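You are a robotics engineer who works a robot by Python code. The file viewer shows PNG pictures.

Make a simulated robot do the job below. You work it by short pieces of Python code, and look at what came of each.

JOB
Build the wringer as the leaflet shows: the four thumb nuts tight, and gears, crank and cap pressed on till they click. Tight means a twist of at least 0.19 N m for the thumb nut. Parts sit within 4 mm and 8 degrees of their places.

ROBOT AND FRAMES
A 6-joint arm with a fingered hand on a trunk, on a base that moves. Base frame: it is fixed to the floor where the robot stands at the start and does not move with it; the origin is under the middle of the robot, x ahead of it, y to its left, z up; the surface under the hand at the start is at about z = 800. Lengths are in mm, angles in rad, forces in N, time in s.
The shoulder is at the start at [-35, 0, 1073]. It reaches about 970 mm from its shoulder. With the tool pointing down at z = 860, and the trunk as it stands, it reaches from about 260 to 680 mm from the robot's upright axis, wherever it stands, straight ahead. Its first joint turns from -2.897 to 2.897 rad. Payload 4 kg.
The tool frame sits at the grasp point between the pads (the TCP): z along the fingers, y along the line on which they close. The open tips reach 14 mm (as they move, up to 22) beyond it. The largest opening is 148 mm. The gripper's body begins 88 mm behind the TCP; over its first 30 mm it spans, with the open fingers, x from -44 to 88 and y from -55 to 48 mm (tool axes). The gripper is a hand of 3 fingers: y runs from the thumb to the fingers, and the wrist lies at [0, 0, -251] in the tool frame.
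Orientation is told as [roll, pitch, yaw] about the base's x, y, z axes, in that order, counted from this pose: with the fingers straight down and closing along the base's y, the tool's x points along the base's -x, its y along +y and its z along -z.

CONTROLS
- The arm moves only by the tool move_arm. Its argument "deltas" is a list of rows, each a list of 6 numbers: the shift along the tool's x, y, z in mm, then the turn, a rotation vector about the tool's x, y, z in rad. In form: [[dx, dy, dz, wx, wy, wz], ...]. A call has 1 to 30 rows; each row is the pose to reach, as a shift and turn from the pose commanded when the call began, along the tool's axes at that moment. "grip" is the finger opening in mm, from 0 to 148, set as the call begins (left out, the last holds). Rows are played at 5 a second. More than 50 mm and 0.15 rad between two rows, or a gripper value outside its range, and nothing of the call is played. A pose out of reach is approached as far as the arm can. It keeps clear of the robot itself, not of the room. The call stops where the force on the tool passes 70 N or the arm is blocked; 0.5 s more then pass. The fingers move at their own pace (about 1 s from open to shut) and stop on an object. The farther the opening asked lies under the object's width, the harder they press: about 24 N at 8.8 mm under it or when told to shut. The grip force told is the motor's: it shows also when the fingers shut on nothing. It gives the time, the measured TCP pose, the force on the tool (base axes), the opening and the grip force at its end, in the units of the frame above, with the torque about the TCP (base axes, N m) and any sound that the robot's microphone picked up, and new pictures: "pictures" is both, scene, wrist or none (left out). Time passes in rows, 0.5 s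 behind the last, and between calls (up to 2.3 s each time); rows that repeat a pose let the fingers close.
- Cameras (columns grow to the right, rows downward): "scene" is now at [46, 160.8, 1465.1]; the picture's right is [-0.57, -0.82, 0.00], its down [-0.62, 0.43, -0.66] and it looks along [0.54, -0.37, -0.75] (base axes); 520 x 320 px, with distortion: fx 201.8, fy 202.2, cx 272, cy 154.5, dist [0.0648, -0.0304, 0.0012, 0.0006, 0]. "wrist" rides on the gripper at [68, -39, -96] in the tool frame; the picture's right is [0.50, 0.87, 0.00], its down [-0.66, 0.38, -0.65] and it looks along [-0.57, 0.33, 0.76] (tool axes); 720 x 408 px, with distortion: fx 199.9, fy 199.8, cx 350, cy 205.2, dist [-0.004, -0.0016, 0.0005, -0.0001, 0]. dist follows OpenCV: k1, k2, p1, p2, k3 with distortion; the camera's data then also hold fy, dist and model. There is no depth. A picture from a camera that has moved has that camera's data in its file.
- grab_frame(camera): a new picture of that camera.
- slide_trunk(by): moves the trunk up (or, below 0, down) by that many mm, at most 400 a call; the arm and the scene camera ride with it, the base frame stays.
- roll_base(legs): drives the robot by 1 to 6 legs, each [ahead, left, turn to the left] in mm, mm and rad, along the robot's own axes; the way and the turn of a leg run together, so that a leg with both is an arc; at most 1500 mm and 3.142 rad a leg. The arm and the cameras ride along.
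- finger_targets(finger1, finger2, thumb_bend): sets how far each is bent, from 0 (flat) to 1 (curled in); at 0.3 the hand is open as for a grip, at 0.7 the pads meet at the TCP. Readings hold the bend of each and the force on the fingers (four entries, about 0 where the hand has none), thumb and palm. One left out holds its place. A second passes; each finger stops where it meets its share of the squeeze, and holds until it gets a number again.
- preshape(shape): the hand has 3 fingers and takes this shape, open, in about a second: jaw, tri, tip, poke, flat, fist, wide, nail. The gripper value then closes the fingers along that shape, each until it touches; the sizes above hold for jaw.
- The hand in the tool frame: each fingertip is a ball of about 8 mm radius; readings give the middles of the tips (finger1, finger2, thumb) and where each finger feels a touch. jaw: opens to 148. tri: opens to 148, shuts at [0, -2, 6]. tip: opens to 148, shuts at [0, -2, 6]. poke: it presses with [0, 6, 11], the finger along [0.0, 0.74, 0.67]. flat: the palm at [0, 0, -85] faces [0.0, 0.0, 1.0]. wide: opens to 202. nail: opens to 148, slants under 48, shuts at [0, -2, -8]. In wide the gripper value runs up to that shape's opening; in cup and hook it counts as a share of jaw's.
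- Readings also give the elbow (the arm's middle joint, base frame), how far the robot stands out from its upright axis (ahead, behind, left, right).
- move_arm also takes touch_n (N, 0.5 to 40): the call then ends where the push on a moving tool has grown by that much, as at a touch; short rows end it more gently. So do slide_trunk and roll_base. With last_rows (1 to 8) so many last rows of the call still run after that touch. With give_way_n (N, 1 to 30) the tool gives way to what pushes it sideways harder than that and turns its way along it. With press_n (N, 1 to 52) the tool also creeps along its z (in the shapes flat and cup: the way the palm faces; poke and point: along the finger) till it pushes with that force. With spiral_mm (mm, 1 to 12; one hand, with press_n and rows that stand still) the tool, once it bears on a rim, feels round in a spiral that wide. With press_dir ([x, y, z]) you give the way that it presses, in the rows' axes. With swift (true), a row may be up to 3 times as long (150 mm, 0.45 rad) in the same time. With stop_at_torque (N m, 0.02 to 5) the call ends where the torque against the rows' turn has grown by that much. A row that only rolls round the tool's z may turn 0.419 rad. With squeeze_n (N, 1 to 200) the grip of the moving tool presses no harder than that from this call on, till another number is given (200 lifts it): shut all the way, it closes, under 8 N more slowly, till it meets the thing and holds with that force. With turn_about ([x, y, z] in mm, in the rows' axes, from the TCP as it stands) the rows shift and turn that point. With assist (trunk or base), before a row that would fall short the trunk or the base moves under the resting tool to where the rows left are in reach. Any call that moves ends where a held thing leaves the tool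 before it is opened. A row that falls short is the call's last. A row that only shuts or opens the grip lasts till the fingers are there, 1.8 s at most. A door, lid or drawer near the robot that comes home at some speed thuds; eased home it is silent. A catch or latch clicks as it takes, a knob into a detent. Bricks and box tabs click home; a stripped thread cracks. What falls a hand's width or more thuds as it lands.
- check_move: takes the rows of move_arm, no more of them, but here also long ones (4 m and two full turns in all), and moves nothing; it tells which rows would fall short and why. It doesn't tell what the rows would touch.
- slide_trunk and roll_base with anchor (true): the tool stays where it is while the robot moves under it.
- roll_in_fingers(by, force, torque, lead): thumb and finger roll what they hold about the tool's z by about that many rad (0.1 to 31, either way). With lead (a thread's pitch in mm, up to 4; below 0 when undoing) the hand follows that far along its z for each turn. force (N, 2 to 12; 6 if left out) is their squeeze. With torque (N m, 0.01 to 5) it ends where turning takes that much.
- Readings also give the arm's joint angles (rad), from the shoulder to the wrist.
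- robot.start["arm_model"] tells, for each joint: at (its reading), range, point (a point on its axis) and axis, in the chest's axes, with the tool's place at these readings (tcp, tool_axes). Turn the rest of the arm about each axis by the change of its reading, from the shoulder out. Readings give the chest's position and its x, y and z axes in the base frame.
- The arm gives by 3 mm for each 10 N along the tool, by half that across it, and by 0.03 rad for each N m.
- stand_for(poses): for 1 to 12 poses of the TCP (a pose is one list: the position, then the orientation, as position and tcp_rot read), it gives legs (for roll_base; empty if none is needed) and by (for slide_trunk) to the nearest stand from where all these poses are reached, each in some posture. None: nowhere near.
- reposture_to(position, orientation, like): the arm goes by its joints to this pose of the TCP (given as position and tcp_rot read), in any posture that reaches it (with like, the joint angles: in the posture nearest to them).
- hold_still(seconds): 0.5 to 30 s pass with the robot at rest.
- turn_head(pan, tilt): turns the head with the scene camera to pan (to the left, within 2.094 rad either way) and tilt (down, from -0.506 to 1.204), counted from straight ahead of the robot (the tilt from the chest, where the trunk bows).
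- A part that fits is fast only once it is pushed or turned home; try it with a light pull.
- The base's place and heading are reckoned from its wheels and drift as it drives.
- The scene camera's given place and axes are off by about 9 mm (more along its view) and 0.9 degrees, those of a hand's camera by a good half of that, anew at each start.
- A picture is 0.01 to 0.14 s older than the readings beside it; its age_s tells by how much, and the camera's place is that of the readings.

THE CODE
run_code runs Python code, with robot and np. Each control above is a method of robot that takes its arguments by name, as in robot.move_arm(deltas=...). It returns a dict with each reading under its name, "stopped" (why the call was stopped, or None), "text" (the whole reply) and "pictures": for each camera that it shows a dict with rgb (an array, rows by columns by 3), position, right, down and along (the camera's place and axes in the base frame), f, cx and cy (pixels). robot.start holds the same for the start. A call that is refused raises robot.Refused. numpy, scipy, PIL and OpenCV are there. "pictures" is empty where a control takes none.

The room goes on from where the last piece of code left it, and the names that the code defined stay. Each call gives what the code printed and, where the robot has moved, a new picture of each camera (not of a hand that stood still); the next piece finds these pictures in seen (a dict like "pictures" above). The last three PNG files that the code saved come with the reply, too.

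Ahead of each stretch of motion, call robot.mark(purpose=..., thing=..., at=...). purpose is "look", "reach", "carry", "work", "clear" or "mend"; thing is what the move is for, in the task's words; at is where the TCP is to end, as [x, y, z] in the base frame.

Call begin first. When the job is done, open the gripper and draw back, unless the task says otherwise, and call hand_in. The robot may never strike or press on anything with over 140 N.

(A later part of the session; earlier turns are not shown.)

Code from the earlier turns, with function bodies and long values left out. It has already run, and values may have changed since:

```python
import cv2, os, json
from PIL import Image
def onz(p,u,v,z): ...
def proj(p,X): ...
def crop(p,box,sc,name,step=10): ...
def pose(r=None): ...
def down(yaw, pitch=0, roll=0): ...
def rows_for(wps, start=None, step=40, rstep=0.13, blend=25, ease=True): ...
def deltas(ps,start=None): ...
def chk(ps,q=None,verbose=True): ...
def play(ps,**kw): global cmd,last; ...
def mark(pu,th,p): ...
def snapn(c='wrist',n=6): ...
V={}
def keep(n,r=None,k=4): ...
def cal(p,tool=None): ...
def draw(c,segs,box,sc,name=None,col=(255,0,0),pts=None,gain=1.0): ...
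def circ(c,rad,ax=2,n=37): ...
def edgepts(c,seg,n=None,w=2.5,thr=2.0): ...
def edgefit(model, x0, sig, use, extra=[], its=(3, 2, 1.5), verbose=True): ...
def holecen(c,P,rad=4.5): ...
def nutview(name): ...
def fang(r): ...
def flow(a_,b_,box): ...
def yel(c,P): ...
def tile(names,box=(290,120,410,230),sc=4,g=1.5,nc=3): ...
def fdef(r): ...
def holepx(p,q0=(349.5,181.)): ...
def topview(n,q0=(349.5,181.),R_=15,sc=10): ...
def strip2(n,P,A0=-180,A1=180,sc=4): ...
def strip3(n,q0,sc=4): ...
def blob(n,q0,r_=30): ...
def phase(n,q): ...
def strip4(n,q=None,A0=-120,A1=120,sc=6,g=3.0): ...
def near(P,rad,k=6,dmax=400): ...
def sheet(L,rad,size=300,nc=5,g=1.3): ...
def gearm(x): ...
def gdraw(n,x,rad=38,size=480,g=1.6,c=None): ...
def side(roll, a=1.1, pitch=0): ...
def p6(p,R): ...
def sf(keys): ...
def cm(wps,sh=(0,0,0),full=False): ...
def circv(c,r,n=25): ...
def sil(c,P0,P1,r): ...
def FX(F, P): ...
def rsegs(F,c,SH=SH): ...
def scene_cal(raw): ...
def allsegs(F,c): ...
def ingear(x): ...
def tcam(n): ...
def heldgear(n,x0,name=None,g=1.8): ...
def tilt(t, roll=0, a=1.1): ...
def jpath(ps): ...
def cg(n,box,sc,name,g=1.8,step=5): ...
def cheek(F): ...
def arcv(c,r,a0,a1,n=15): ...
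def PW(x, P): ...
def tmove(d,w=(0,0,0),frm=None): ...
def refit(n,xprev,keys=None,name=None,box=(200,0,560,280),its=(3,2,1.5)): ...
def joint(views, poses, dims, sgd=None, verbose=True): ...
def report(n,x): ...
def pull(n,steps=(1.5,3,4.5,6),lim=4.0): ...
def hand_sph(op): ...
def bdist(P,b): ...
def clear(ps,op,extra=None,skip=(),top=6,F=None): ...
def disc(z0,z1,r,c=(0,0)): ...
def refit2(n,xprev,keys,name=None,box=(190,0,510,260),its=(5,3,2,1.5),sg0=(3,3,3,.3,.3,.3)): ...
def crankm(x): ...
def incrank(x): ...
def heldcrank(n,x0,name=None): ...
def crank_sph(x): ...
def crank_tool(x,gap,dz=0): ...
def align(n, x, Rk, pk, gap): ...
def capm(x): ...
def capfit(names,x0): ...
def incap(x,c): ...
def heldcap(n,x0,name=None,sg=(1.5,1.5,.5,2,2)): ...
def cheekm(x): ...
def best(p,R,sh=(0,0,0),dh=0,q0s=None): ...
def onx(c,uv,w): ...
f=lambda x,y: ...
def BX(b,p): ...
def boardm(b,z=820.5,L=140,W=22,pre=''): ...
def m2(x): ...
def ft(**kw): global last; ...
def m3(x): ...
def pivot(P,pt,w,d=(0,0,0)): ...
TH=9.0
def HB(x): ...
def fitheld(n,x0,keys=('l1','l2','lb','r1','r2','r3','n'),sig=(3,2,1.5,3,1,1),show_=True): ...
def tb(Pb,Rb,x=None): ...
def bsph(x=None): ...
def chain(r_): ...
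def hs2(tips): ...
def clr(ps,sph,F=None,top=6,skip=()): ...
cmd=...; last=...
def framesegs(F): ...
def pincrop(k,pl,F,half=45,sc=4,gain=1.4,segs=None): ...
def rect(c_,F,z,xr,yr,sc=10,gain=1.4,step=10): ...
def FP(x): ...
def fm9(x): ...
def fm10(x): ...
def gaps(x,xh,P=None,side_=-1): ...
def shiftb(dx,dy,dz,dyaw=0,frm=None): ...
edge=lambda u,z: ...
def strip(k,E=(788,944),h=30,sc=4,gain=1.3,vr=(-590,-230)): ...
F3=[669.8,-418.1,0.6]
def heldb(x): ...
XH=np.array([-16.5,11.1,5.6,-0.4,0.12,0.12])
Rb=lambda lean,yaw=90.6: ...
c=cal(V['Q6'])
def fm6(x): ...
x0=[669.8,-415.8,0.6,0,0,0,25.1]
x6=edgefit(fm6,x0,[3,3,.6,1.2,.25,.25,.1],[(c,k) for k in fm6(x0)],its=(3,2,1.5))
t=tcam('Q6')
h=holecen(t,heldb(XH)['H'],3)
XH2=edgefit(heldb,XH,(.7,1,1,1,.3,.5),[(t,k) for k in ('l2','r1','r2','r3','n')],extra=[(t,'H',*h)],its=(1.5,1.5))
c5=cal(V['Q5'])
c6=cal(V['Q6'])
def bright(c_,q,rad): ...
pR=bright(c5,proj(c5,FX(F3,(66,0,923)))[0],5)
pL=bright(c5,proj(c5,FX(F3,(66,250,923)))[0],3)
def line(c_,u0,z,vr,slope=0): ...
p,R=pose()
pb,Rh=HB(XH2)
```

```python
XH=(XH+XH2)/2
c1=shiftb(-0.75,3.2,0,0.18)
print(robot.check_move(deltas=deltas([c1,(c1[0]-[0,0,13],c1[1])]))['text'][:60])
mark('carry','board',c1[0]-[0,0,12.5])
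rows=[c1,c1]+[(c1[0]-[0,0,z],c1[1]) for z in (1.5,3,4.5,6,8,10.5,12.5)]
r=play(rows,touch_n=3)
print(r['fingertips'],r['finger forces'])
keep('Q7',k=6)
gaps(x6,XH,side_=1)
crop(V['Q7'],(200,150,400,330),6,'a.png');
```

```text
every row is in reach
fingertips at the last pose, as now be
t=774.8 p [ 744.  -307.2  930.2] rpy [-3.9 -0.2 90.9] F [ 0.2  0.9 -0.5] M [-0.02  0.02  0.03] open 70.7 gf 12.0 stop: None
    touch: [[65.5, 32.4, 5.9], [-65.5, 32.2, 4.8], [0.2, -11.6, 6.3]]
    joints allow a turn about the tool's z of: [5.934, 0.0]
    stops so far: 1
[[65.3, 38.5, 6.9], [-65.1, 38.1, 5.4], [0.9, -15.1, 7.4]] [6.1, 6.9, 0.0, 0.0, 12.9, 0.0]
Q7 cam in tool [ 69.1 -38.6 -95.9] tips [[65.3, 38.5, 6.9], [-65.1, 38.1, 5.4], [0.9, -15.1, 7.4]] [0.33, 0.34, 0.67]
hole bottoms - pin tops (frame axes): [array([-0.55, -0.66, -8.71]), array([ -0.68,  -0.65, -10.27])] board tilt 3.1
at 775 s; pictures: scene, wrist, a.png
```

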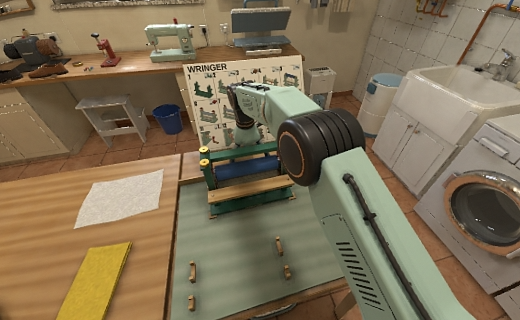

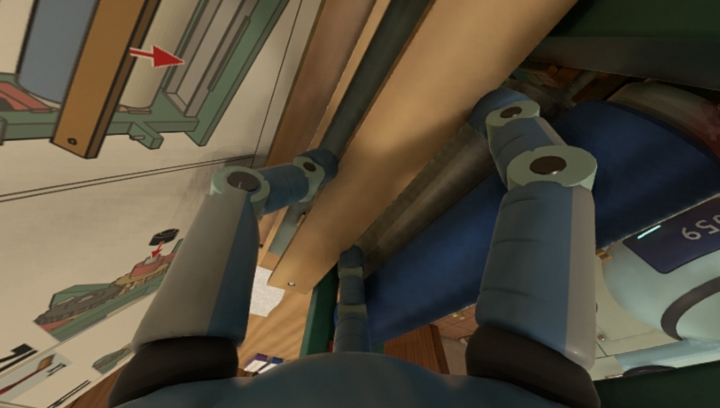

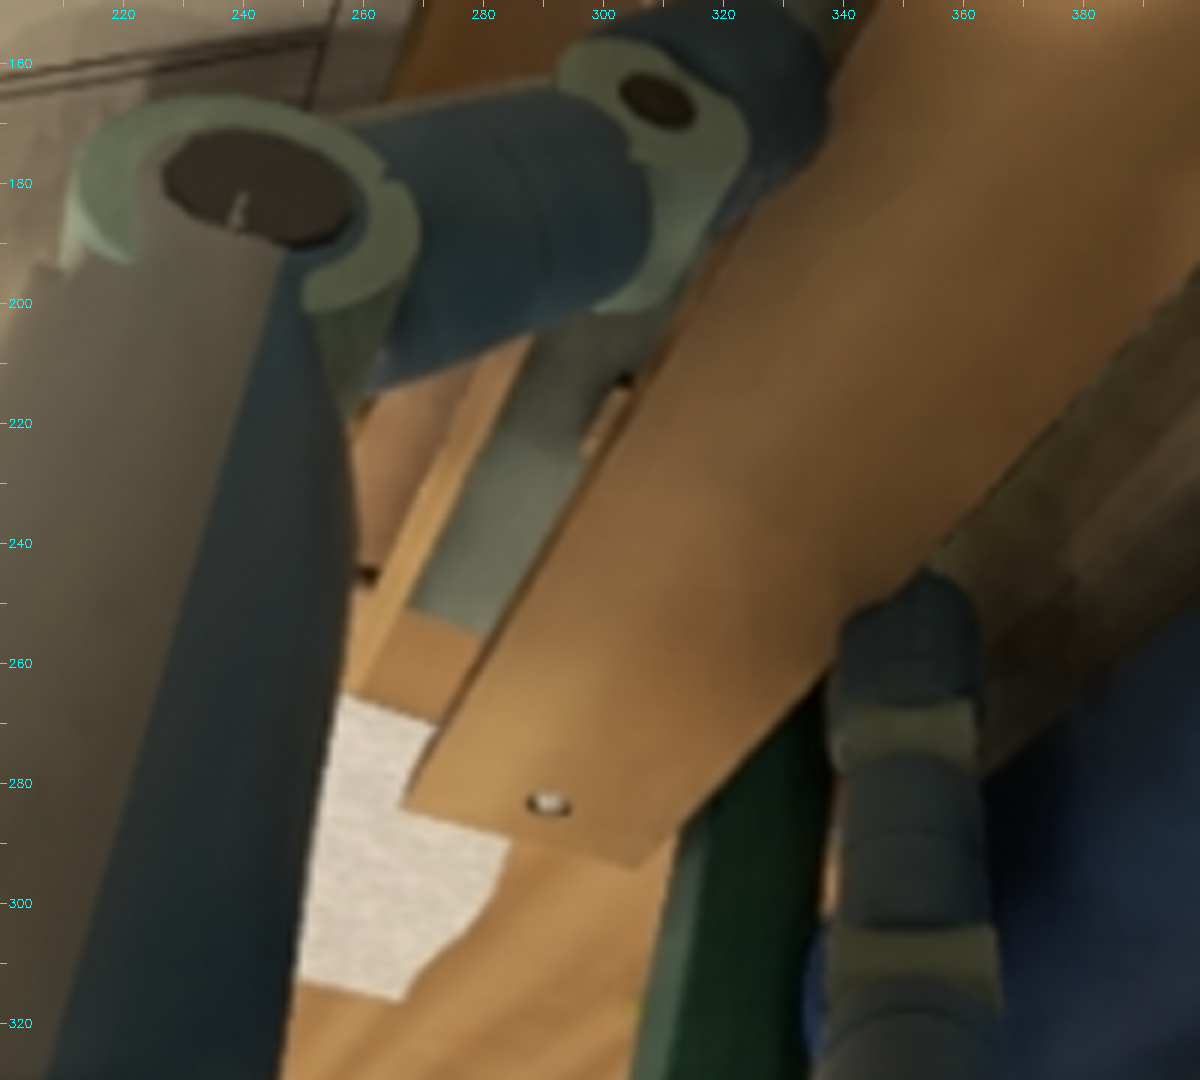

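```python
mark('clear','board',(735,-310,1065))
r=ft(finger1=0.295,finger2=0.295,thumb_bend=0.632)
keep('Q8',k=6)
crop(V['Q8'],(200,0,620,330),3,'a.png')
HS=hs2(last['fingertips']);clr([cmd,cmd],HS,F=list(x6[:3]),top=4)
```

```text
t=776.1 p [ 743.6 -306.9  931.2] rpy [-3.9 -0.2 90.9] F [ 0.  -0.6  0.3] M [-0.04 -0.01  0.02] open 79.6 gf 0.1 stop: None
    mean force: [-0.47, 0.01, 0.0]
    stops so far: 1
   tips [[71.3, 41.0, 5.9], [-72.4, 41.8, 4.9], [0.6, -22.1, 6.3]] ff [0.0, 0.0, 0.0, 0.0, 0.1, 0.0] [0.3, 0.29, 0.64]
Q8 cam in tool [ 68.7 -40.6 -95.2] tips [[71.3, 41.0, 5.9], [-72.4, 41.8, 4.9], [0.6, -22.1, 6.3]] [0.3, 0.29, 0.64]
['rollers 2.3 (row 0.0 [-68.  39. -19.])', 'leaflet 3.9 (row 0.0 [  0. -36. -20.])', 'bar 7.1 (row 0.0 [   0.   28. -103.])', 'cheekR 19.9 (row 0.0 [71. 41.  6.])']
at 776 s; pictures: scene, wrist, a.png
```

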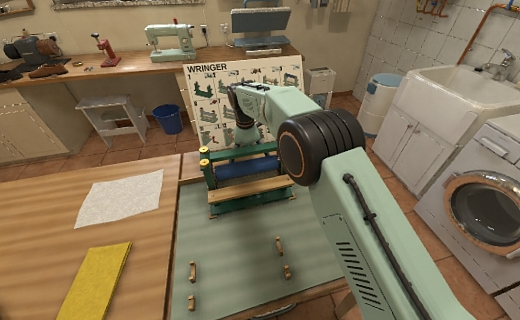

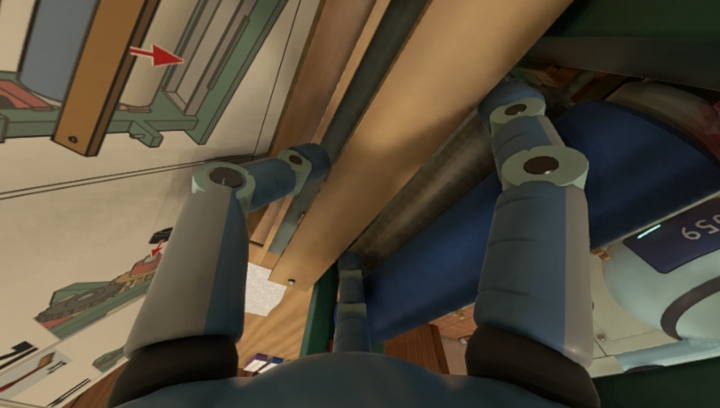

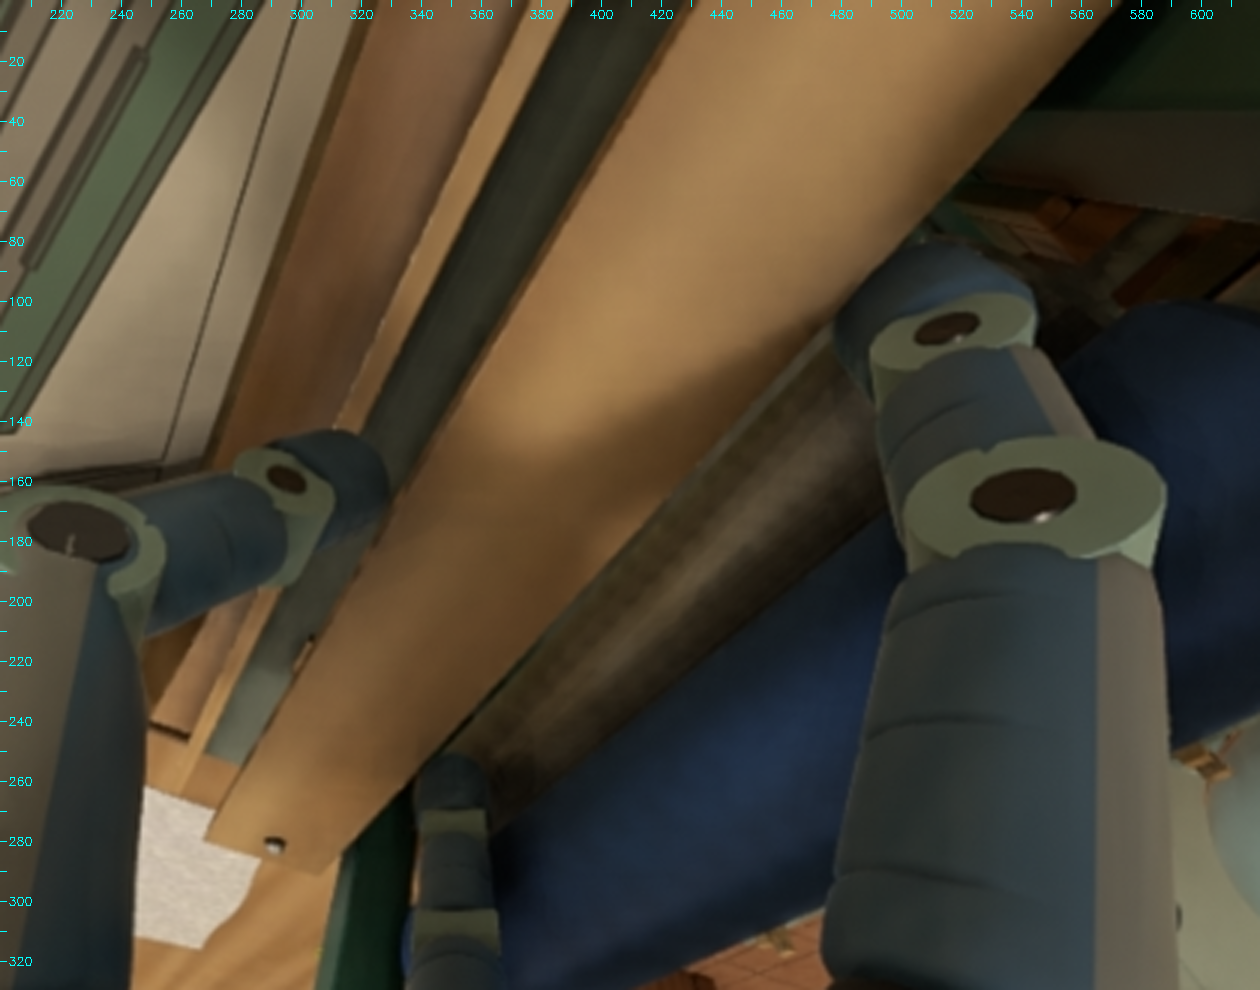

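```python
c0=cmd
ps=[(c0[0]+[du,0,dz],c0[1]) for du,dz in ((0.6,4),(2.5,11),(5.5,22),(8,40),(9,65))]
clr([c0]+ps,HS,F=list(x6[:3]),top=4);chk(ps)
r=play(ps)
print(r['fingertips'],r['finger forces'])
keep('Q9',k=8);c=cal(V['Q9'])
bb=[*FX(x6[:3],(66,125,0))[:2],90+x6[2]]
draw(c,list(boardm(bb,z=919.5).values()),(240,0,600,300),4,'a.png',gain=1.3);
```

```text
['rollers 2.3 (row 0.0 [-68.  39. -19.])', 'leaflet 3.9 (row 0.0 [  0. -36. -20.])', 'bar 7.1 (row 0.0 [   0.   28. -103.])', 'plateR 17.6 (row 5.0 [ 68.  39. -14.])']
rows 5 ik err 0.0 margins [2.65 1.22 0.62 2.81 0.59 0.05] qend [-0.21  0.84  0.    0.65 -0.05  1.42 -2.95]
t=777.5 p [ 753.1 -305.2  995.6] rpy [-4.  -0.3 90.9] F [-0.3 -0.2 -0.6] M [ 0.03  0.02 -0.03] open 81.2 gf 0.1 stop: None
    joints allow a turn about the tool's z of: [5.934, 0.0]
    stops so far: 1
[[71.3, 41.7, 5.8], [-72.4, 41.8, 4.9], [0.0, -21.8, 6.3]] [0.0, 0.1, 0.1, 0.1, 0.1, 0.0]
Q9 cam in tool [ 69.3 -38.3 -96. ] tips [[71.3, 41.7, 5.8], [-72.4, 41.8, 4.9], [0.0, -21.8, 6.3]] [0.29, 0.29, 0.63]
at 778 s; pictures: scene, wrist, a.png
```

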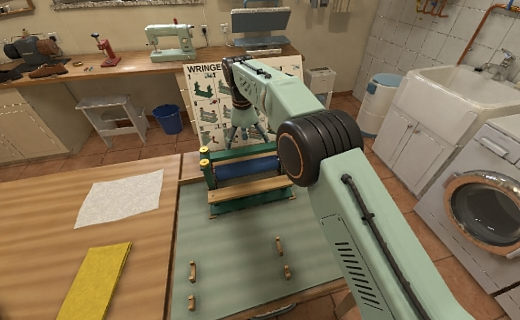

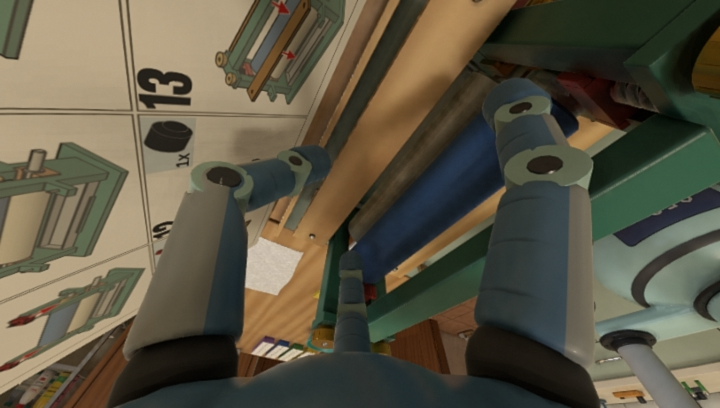

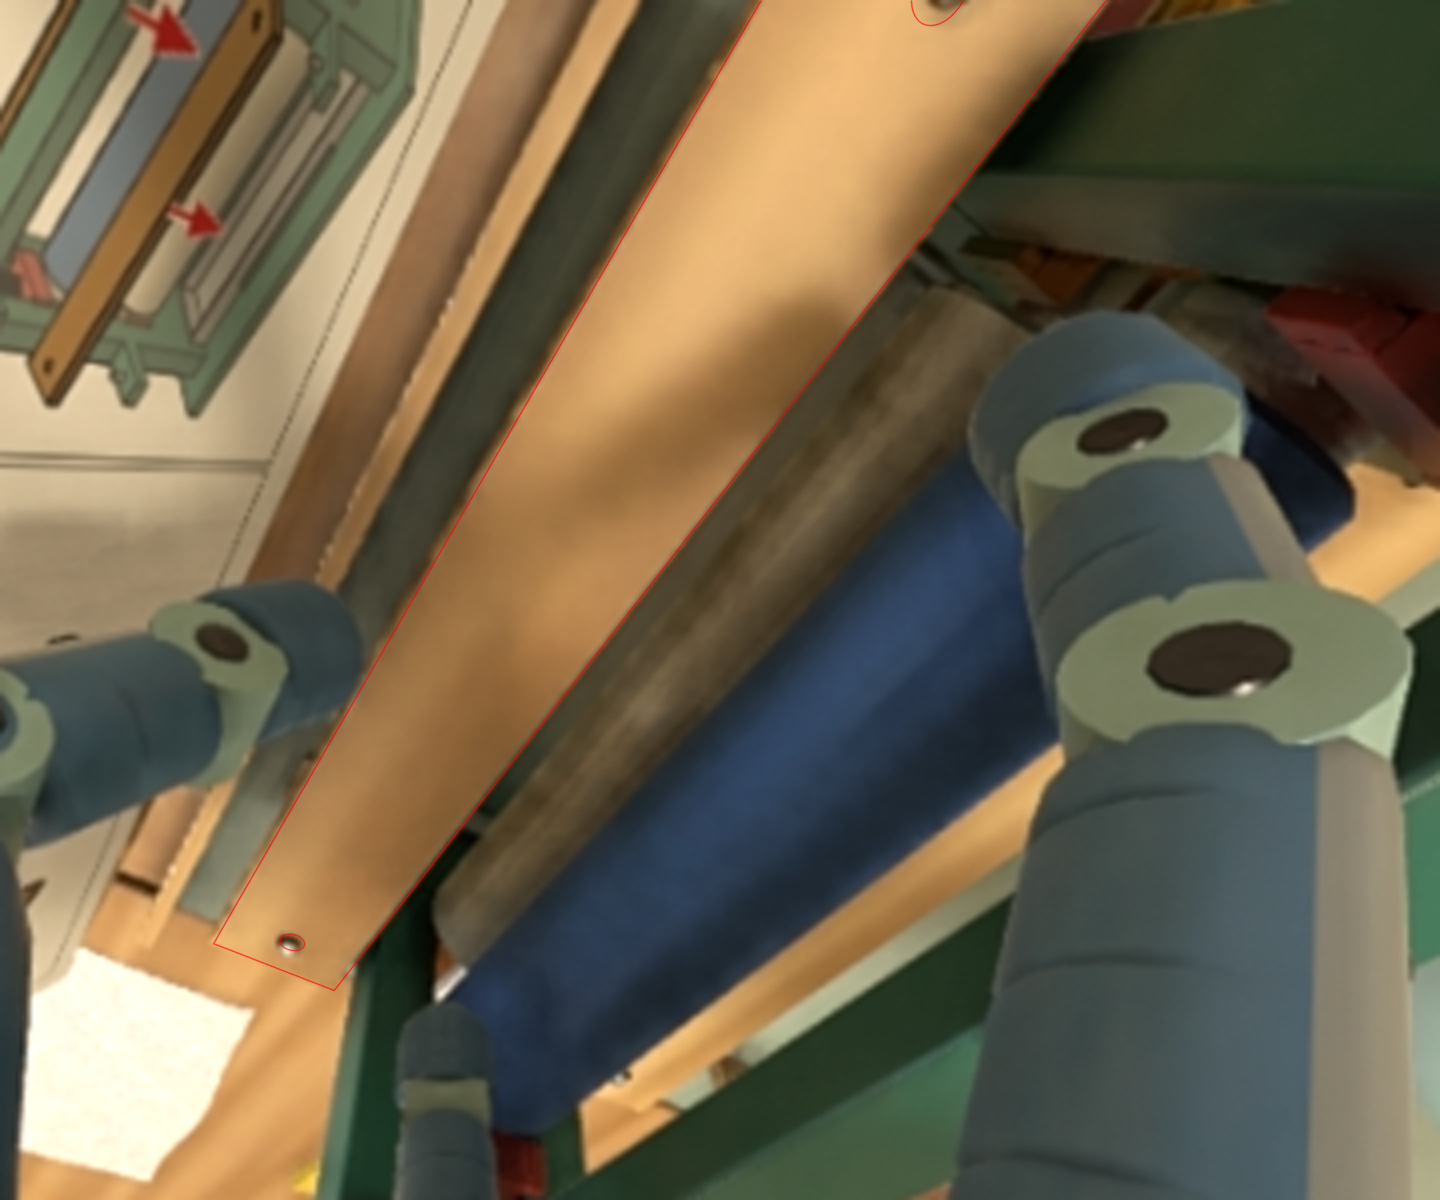

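```python
c0=cmd
p1=(np.array([748,-307,1062.]),Rb(6,88))
ps=rows_for([p1],None,35,0.13,10,ease=False);clr([c0]+ps,HS,F=list(x6[:3]),top=3);chk(ps)
wps=[(np.array([715,-340,1080.]),Rb(5,80)),(np.array([570,-570,1060.]),down(34))]
ps2=rows_for(wps,p1,42,0.13,30);clr([p1]+ps2,hand_sph(148),F=list(x6[:3]),top=3)
mark('clear','board',(570,-570,1060))
r=play(ps)
keep('Q10',k=8);c=cal(V['Q10'])
draw(c,[],(270,0,560,260),4,'a.png',gain=1.2)
```

```text
['plateR 14.5 (row 0.8 [71. 41.  6.])', 'bar 15.8 (row 1.5 [71. 41.  6.])', 'nutsR 16.6 (row 1.0 [71. 41.  6.])']
rows 2 ik err 0.0 margins [2.64 1.26 0.56 2.8  0.5  0.08] qend [-0.22  0.78  0.    0.6  -0.06  1.5  -2.9 ]
['nutsR 15.8 (row 6.8 [-71.  41.   6.])', 'bar 19.3 (row 0.5 [71. 41.  6.])', 'leaflet 28.4 (row 0.0 [  0. -82.   6.])']
t=778.4 p [ 747.2 -307.8 1060.2] rpy [-5.8  0.2 88.4] F [-0.5  0.5 -0.6] M [0.03 0.01 0.  ] open 81.2 gf 0.2 stop: None
    joints allow a turn about the tool's z of: [5.76, 0.0]
    stops so far: 1
Q10 cam in tool [ 70.3 -38.3 -94.4] tips [[71.3, 41.7, 5.8], [-72.4, 41.8, 4.9], [0.0, -21.8, 6.3]] [0.29, 0.29, 0.63]
at 778 s; pictures: scene, wrist, a.png
```

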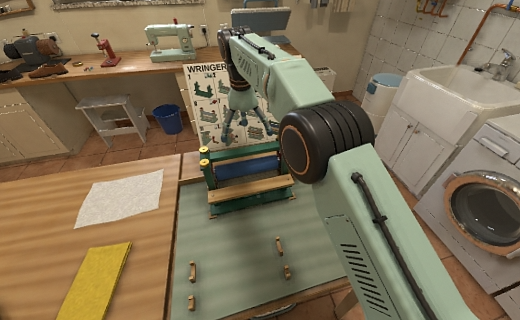

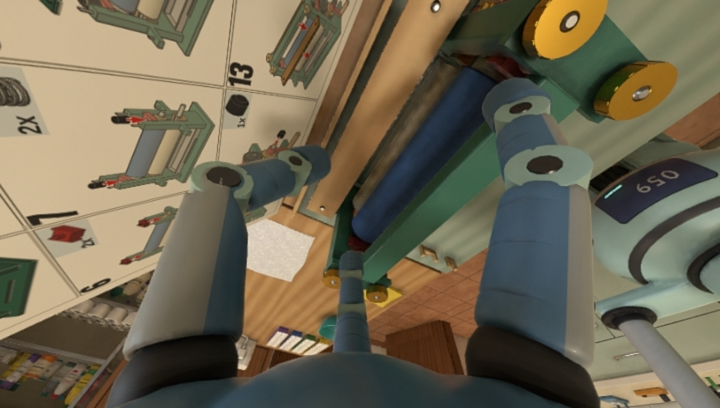

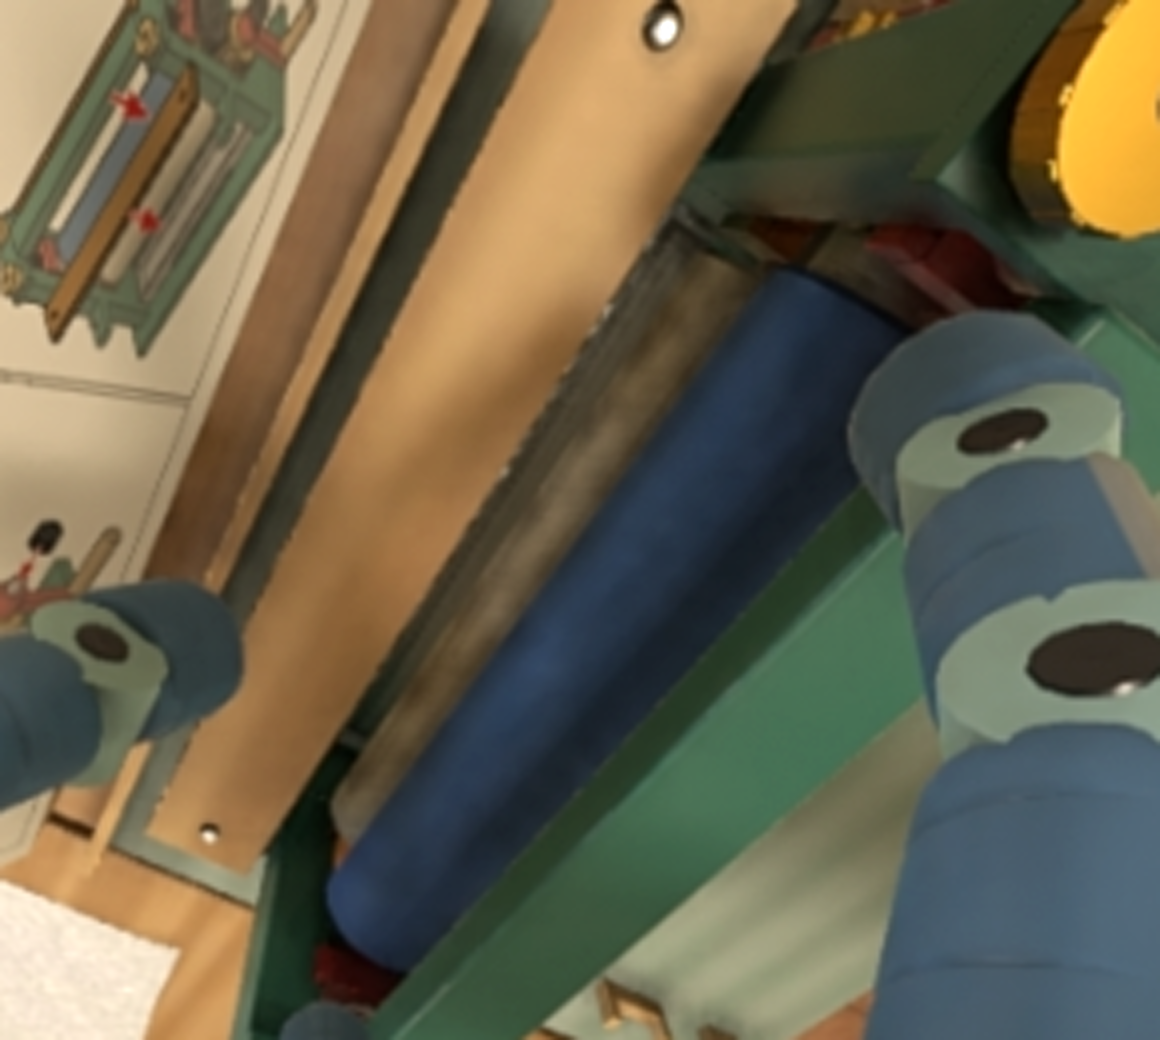

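```python
wps=[(np.array([715,-340,1085.]),Rb(5,80)),(np.array([570,-570,1075.]),down(34))]
ps2=rows_for(wps,None,42,0.13,30);clr([cmd]+ps2,hand_sph(140),F=list(x6[:3]),top=3);chk(ps2)
mark('clear','board',(570,-570,1075))
r=play(ps2,grip=140)
keep('Q11',k=8);c=cal(V['Q11'])
im=np.clip(c['rgb'][60:330,210:530]*1.25,0,255).astype(np.uint8)[::-1,::-1]
Image.fromarray(cv2.resize(im,None,fx=4,fy=4,interpolation=cv2.INTER_CUBIC)).save('a.png')
s=scene_cal(snapn('scene',10));V['S20']=s
draw(s,[],(190,125,320,230),10,'b.png',gain=1.2);
```

```text
['bar 21.4 (row 0.5 [68. 39.  6.])', 'nutsR 23.7 (row 0.8 [68. 39.  6.])', 'leaflet 31.3 (row 0.0 [  0. -78.   6.])']
rows 9 ik err 0.0 margins [2.59 1.36 0.68 2.8  0.54 0.15] qend [ 0.27  0.24  0.    1.5   0.05  1.24 -2.46]
t=780.7 p [ 567.8 -570.9 1072.5] rpy [ 0.1  0.  34.3] F [ 0.2  0.2 -0.2] M [-0.01 -0.01  0.01] open 139.0 gf 0.0 stop: None
    joints allow a turn about the tool's z of: [5.411, -0.524]
    stops so far: 1
Q11 cam in tool [ 68.  -40.4 -96.4] tips [[68.3, 38.5, 5.7], [-68.3, 39.1, 6.0], [1.2, -77.6, 6.2]] [0.32, 0.32, 0.33]
at 781 s; pictures: scene, wrist, a.png, b.png
```

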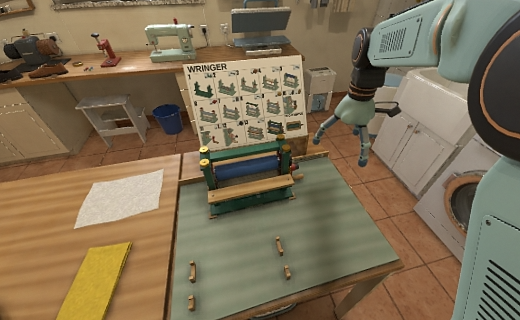

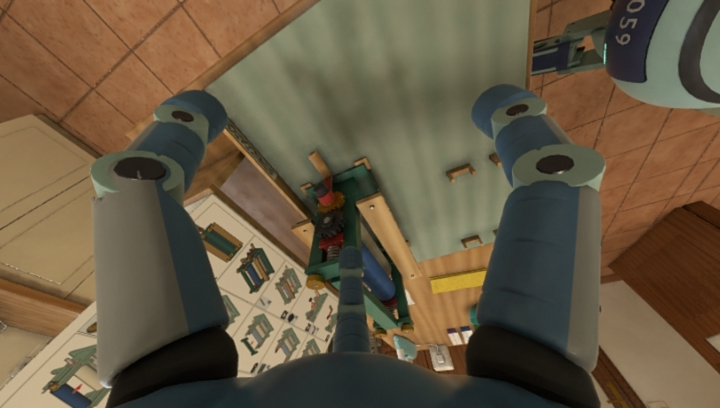

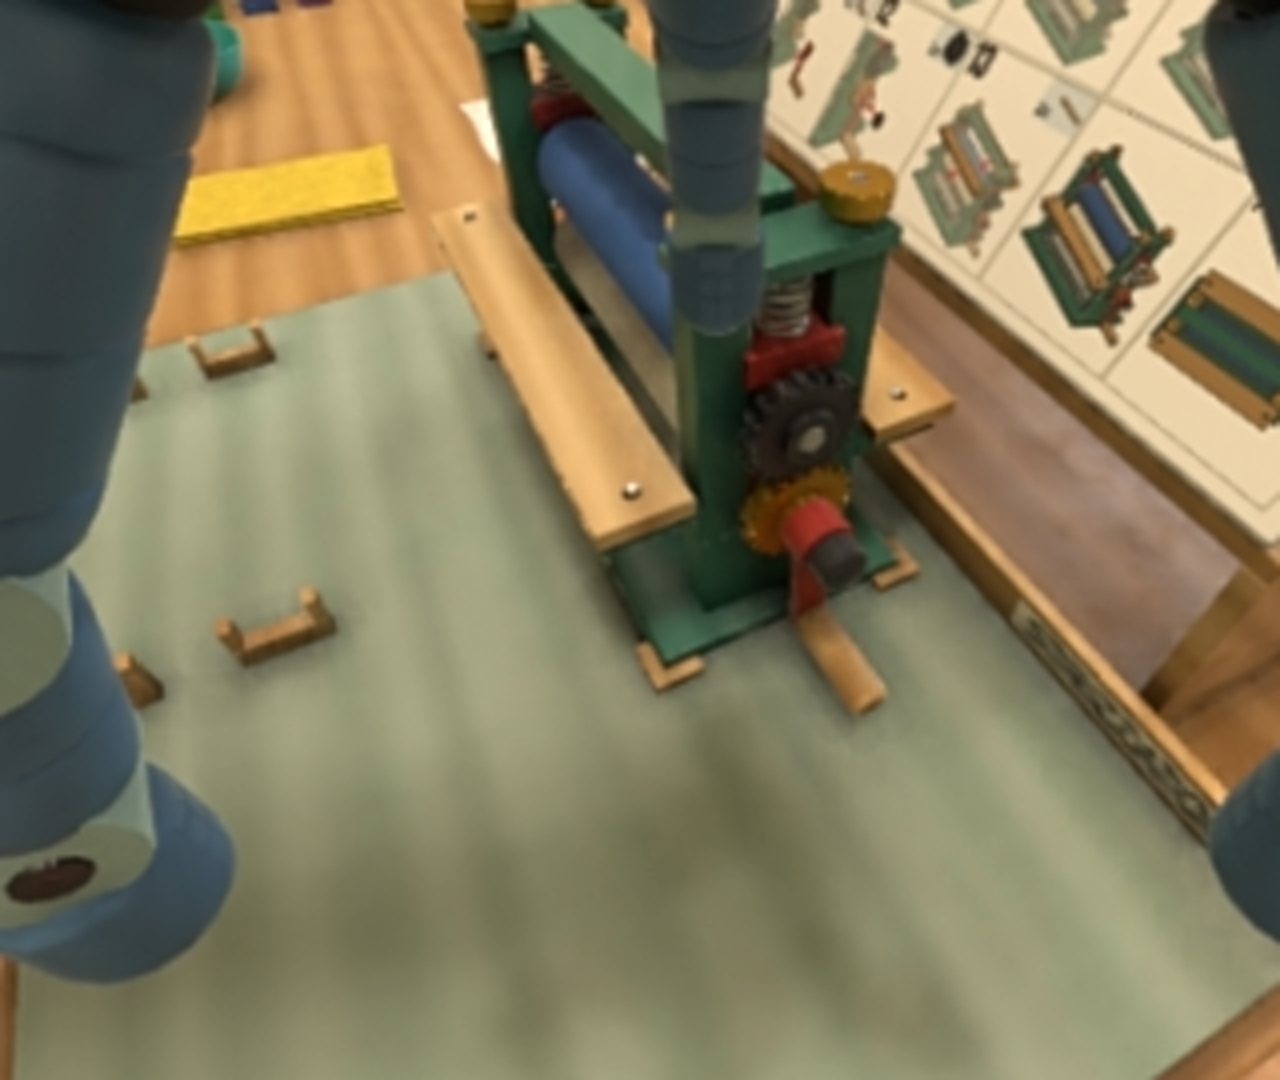

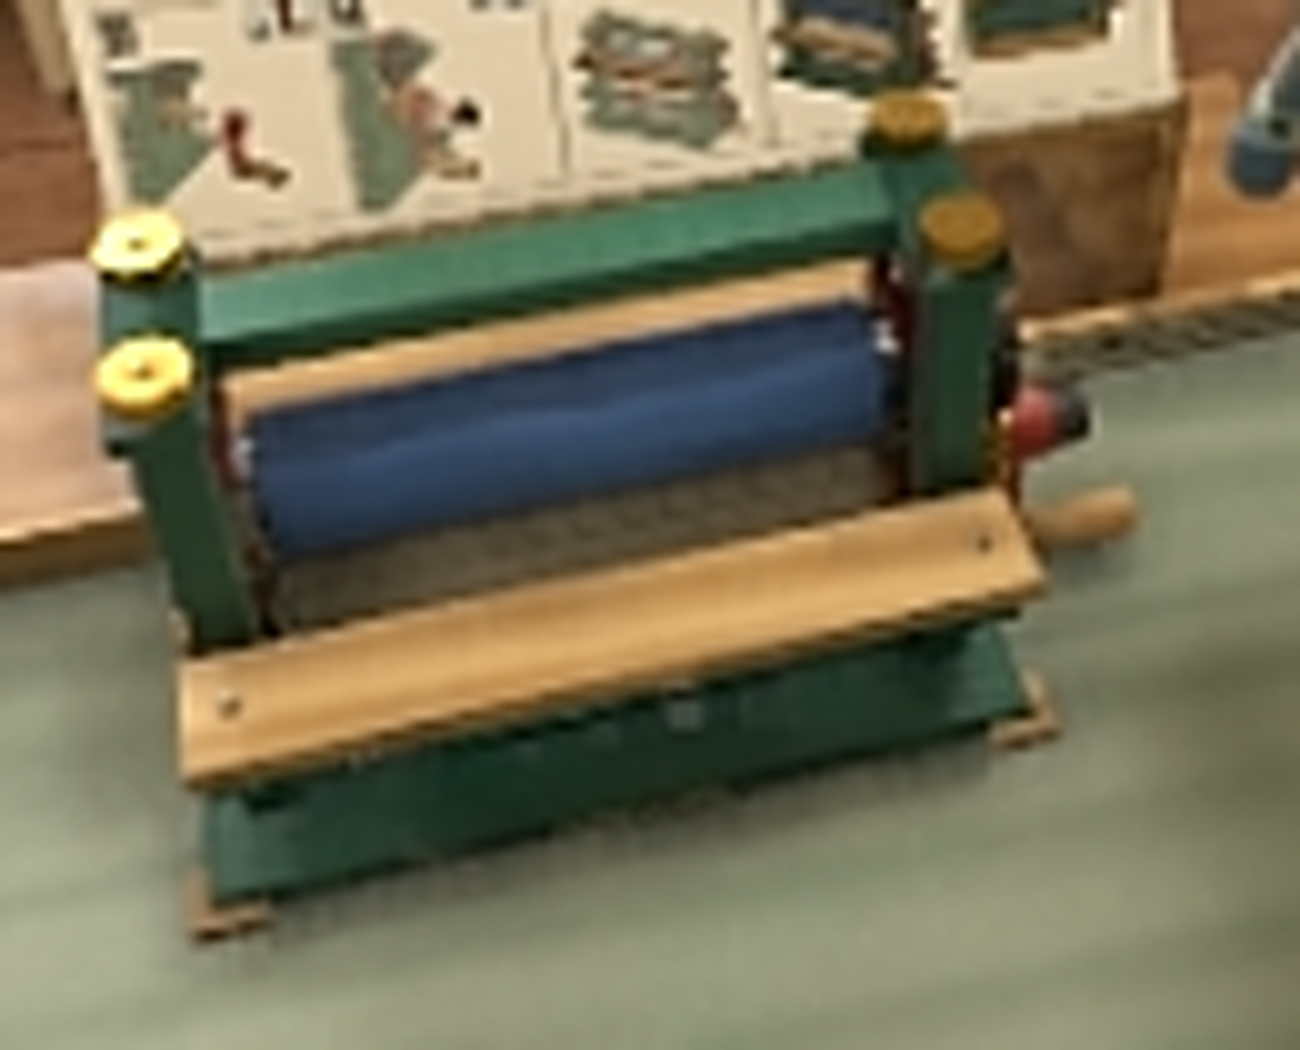

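```python
Fq=[669.8,-416.5,0.6];f=lambda *a:FX(Fq,a)
segs=[]
for sx in (-66,66): segs+=list(boardm([*f(sx,125,0)[:2],90.6],z=919).values())
segs+=[[f(0,-62,899),f(0,-20,899)],[f(0,-42,899),f(0,-42,833),f(0,-93,833)]]
im=draw(c,segs,(280,135,420,300),7,gain=1.3)[::-1,::-1]
L=np.clip(V['L1']['rgb'][0:90,200:450],0,255).astype(np.uint8)[::-1,::-1]
L=cv2.resize(L,(980,int(90*980/250)),interpolation=cv2.INTER_CUBIC)
Image.fromarray(np.vstack([im,L])).save('a.png')
for nm,P in (('FR',(-66,0,919)),('FL',(-66,250,919)),('BR',(66,0,919))):
    q=holecen(c,f(*P),3);print(nm,q.round(1),(onz(c,*q,919)-f(*P)).round(1))
```

```text
FR [371.5 205.7] [-2.4 -0.7  0. ]
FL [412.  275.2] [-2.1  2.   0. ]
BR [304.5 230.4] [ 0.5 -1.3  0. ]
at 781 s; pictures: a.png
```

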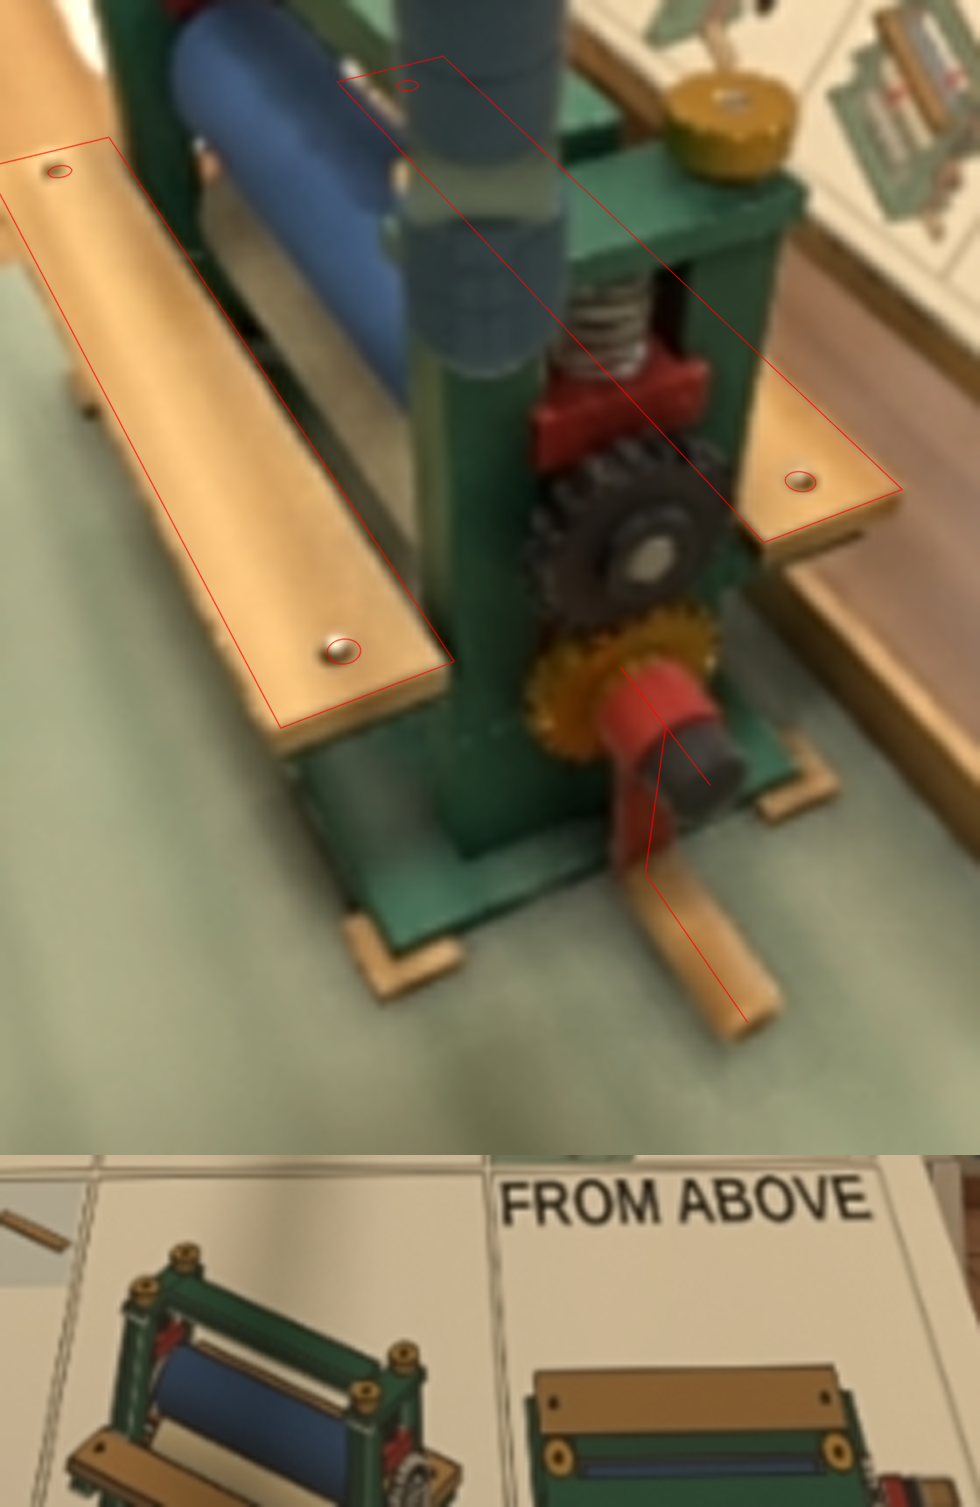

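Request:
hand_in()

```text
Handed in.
```

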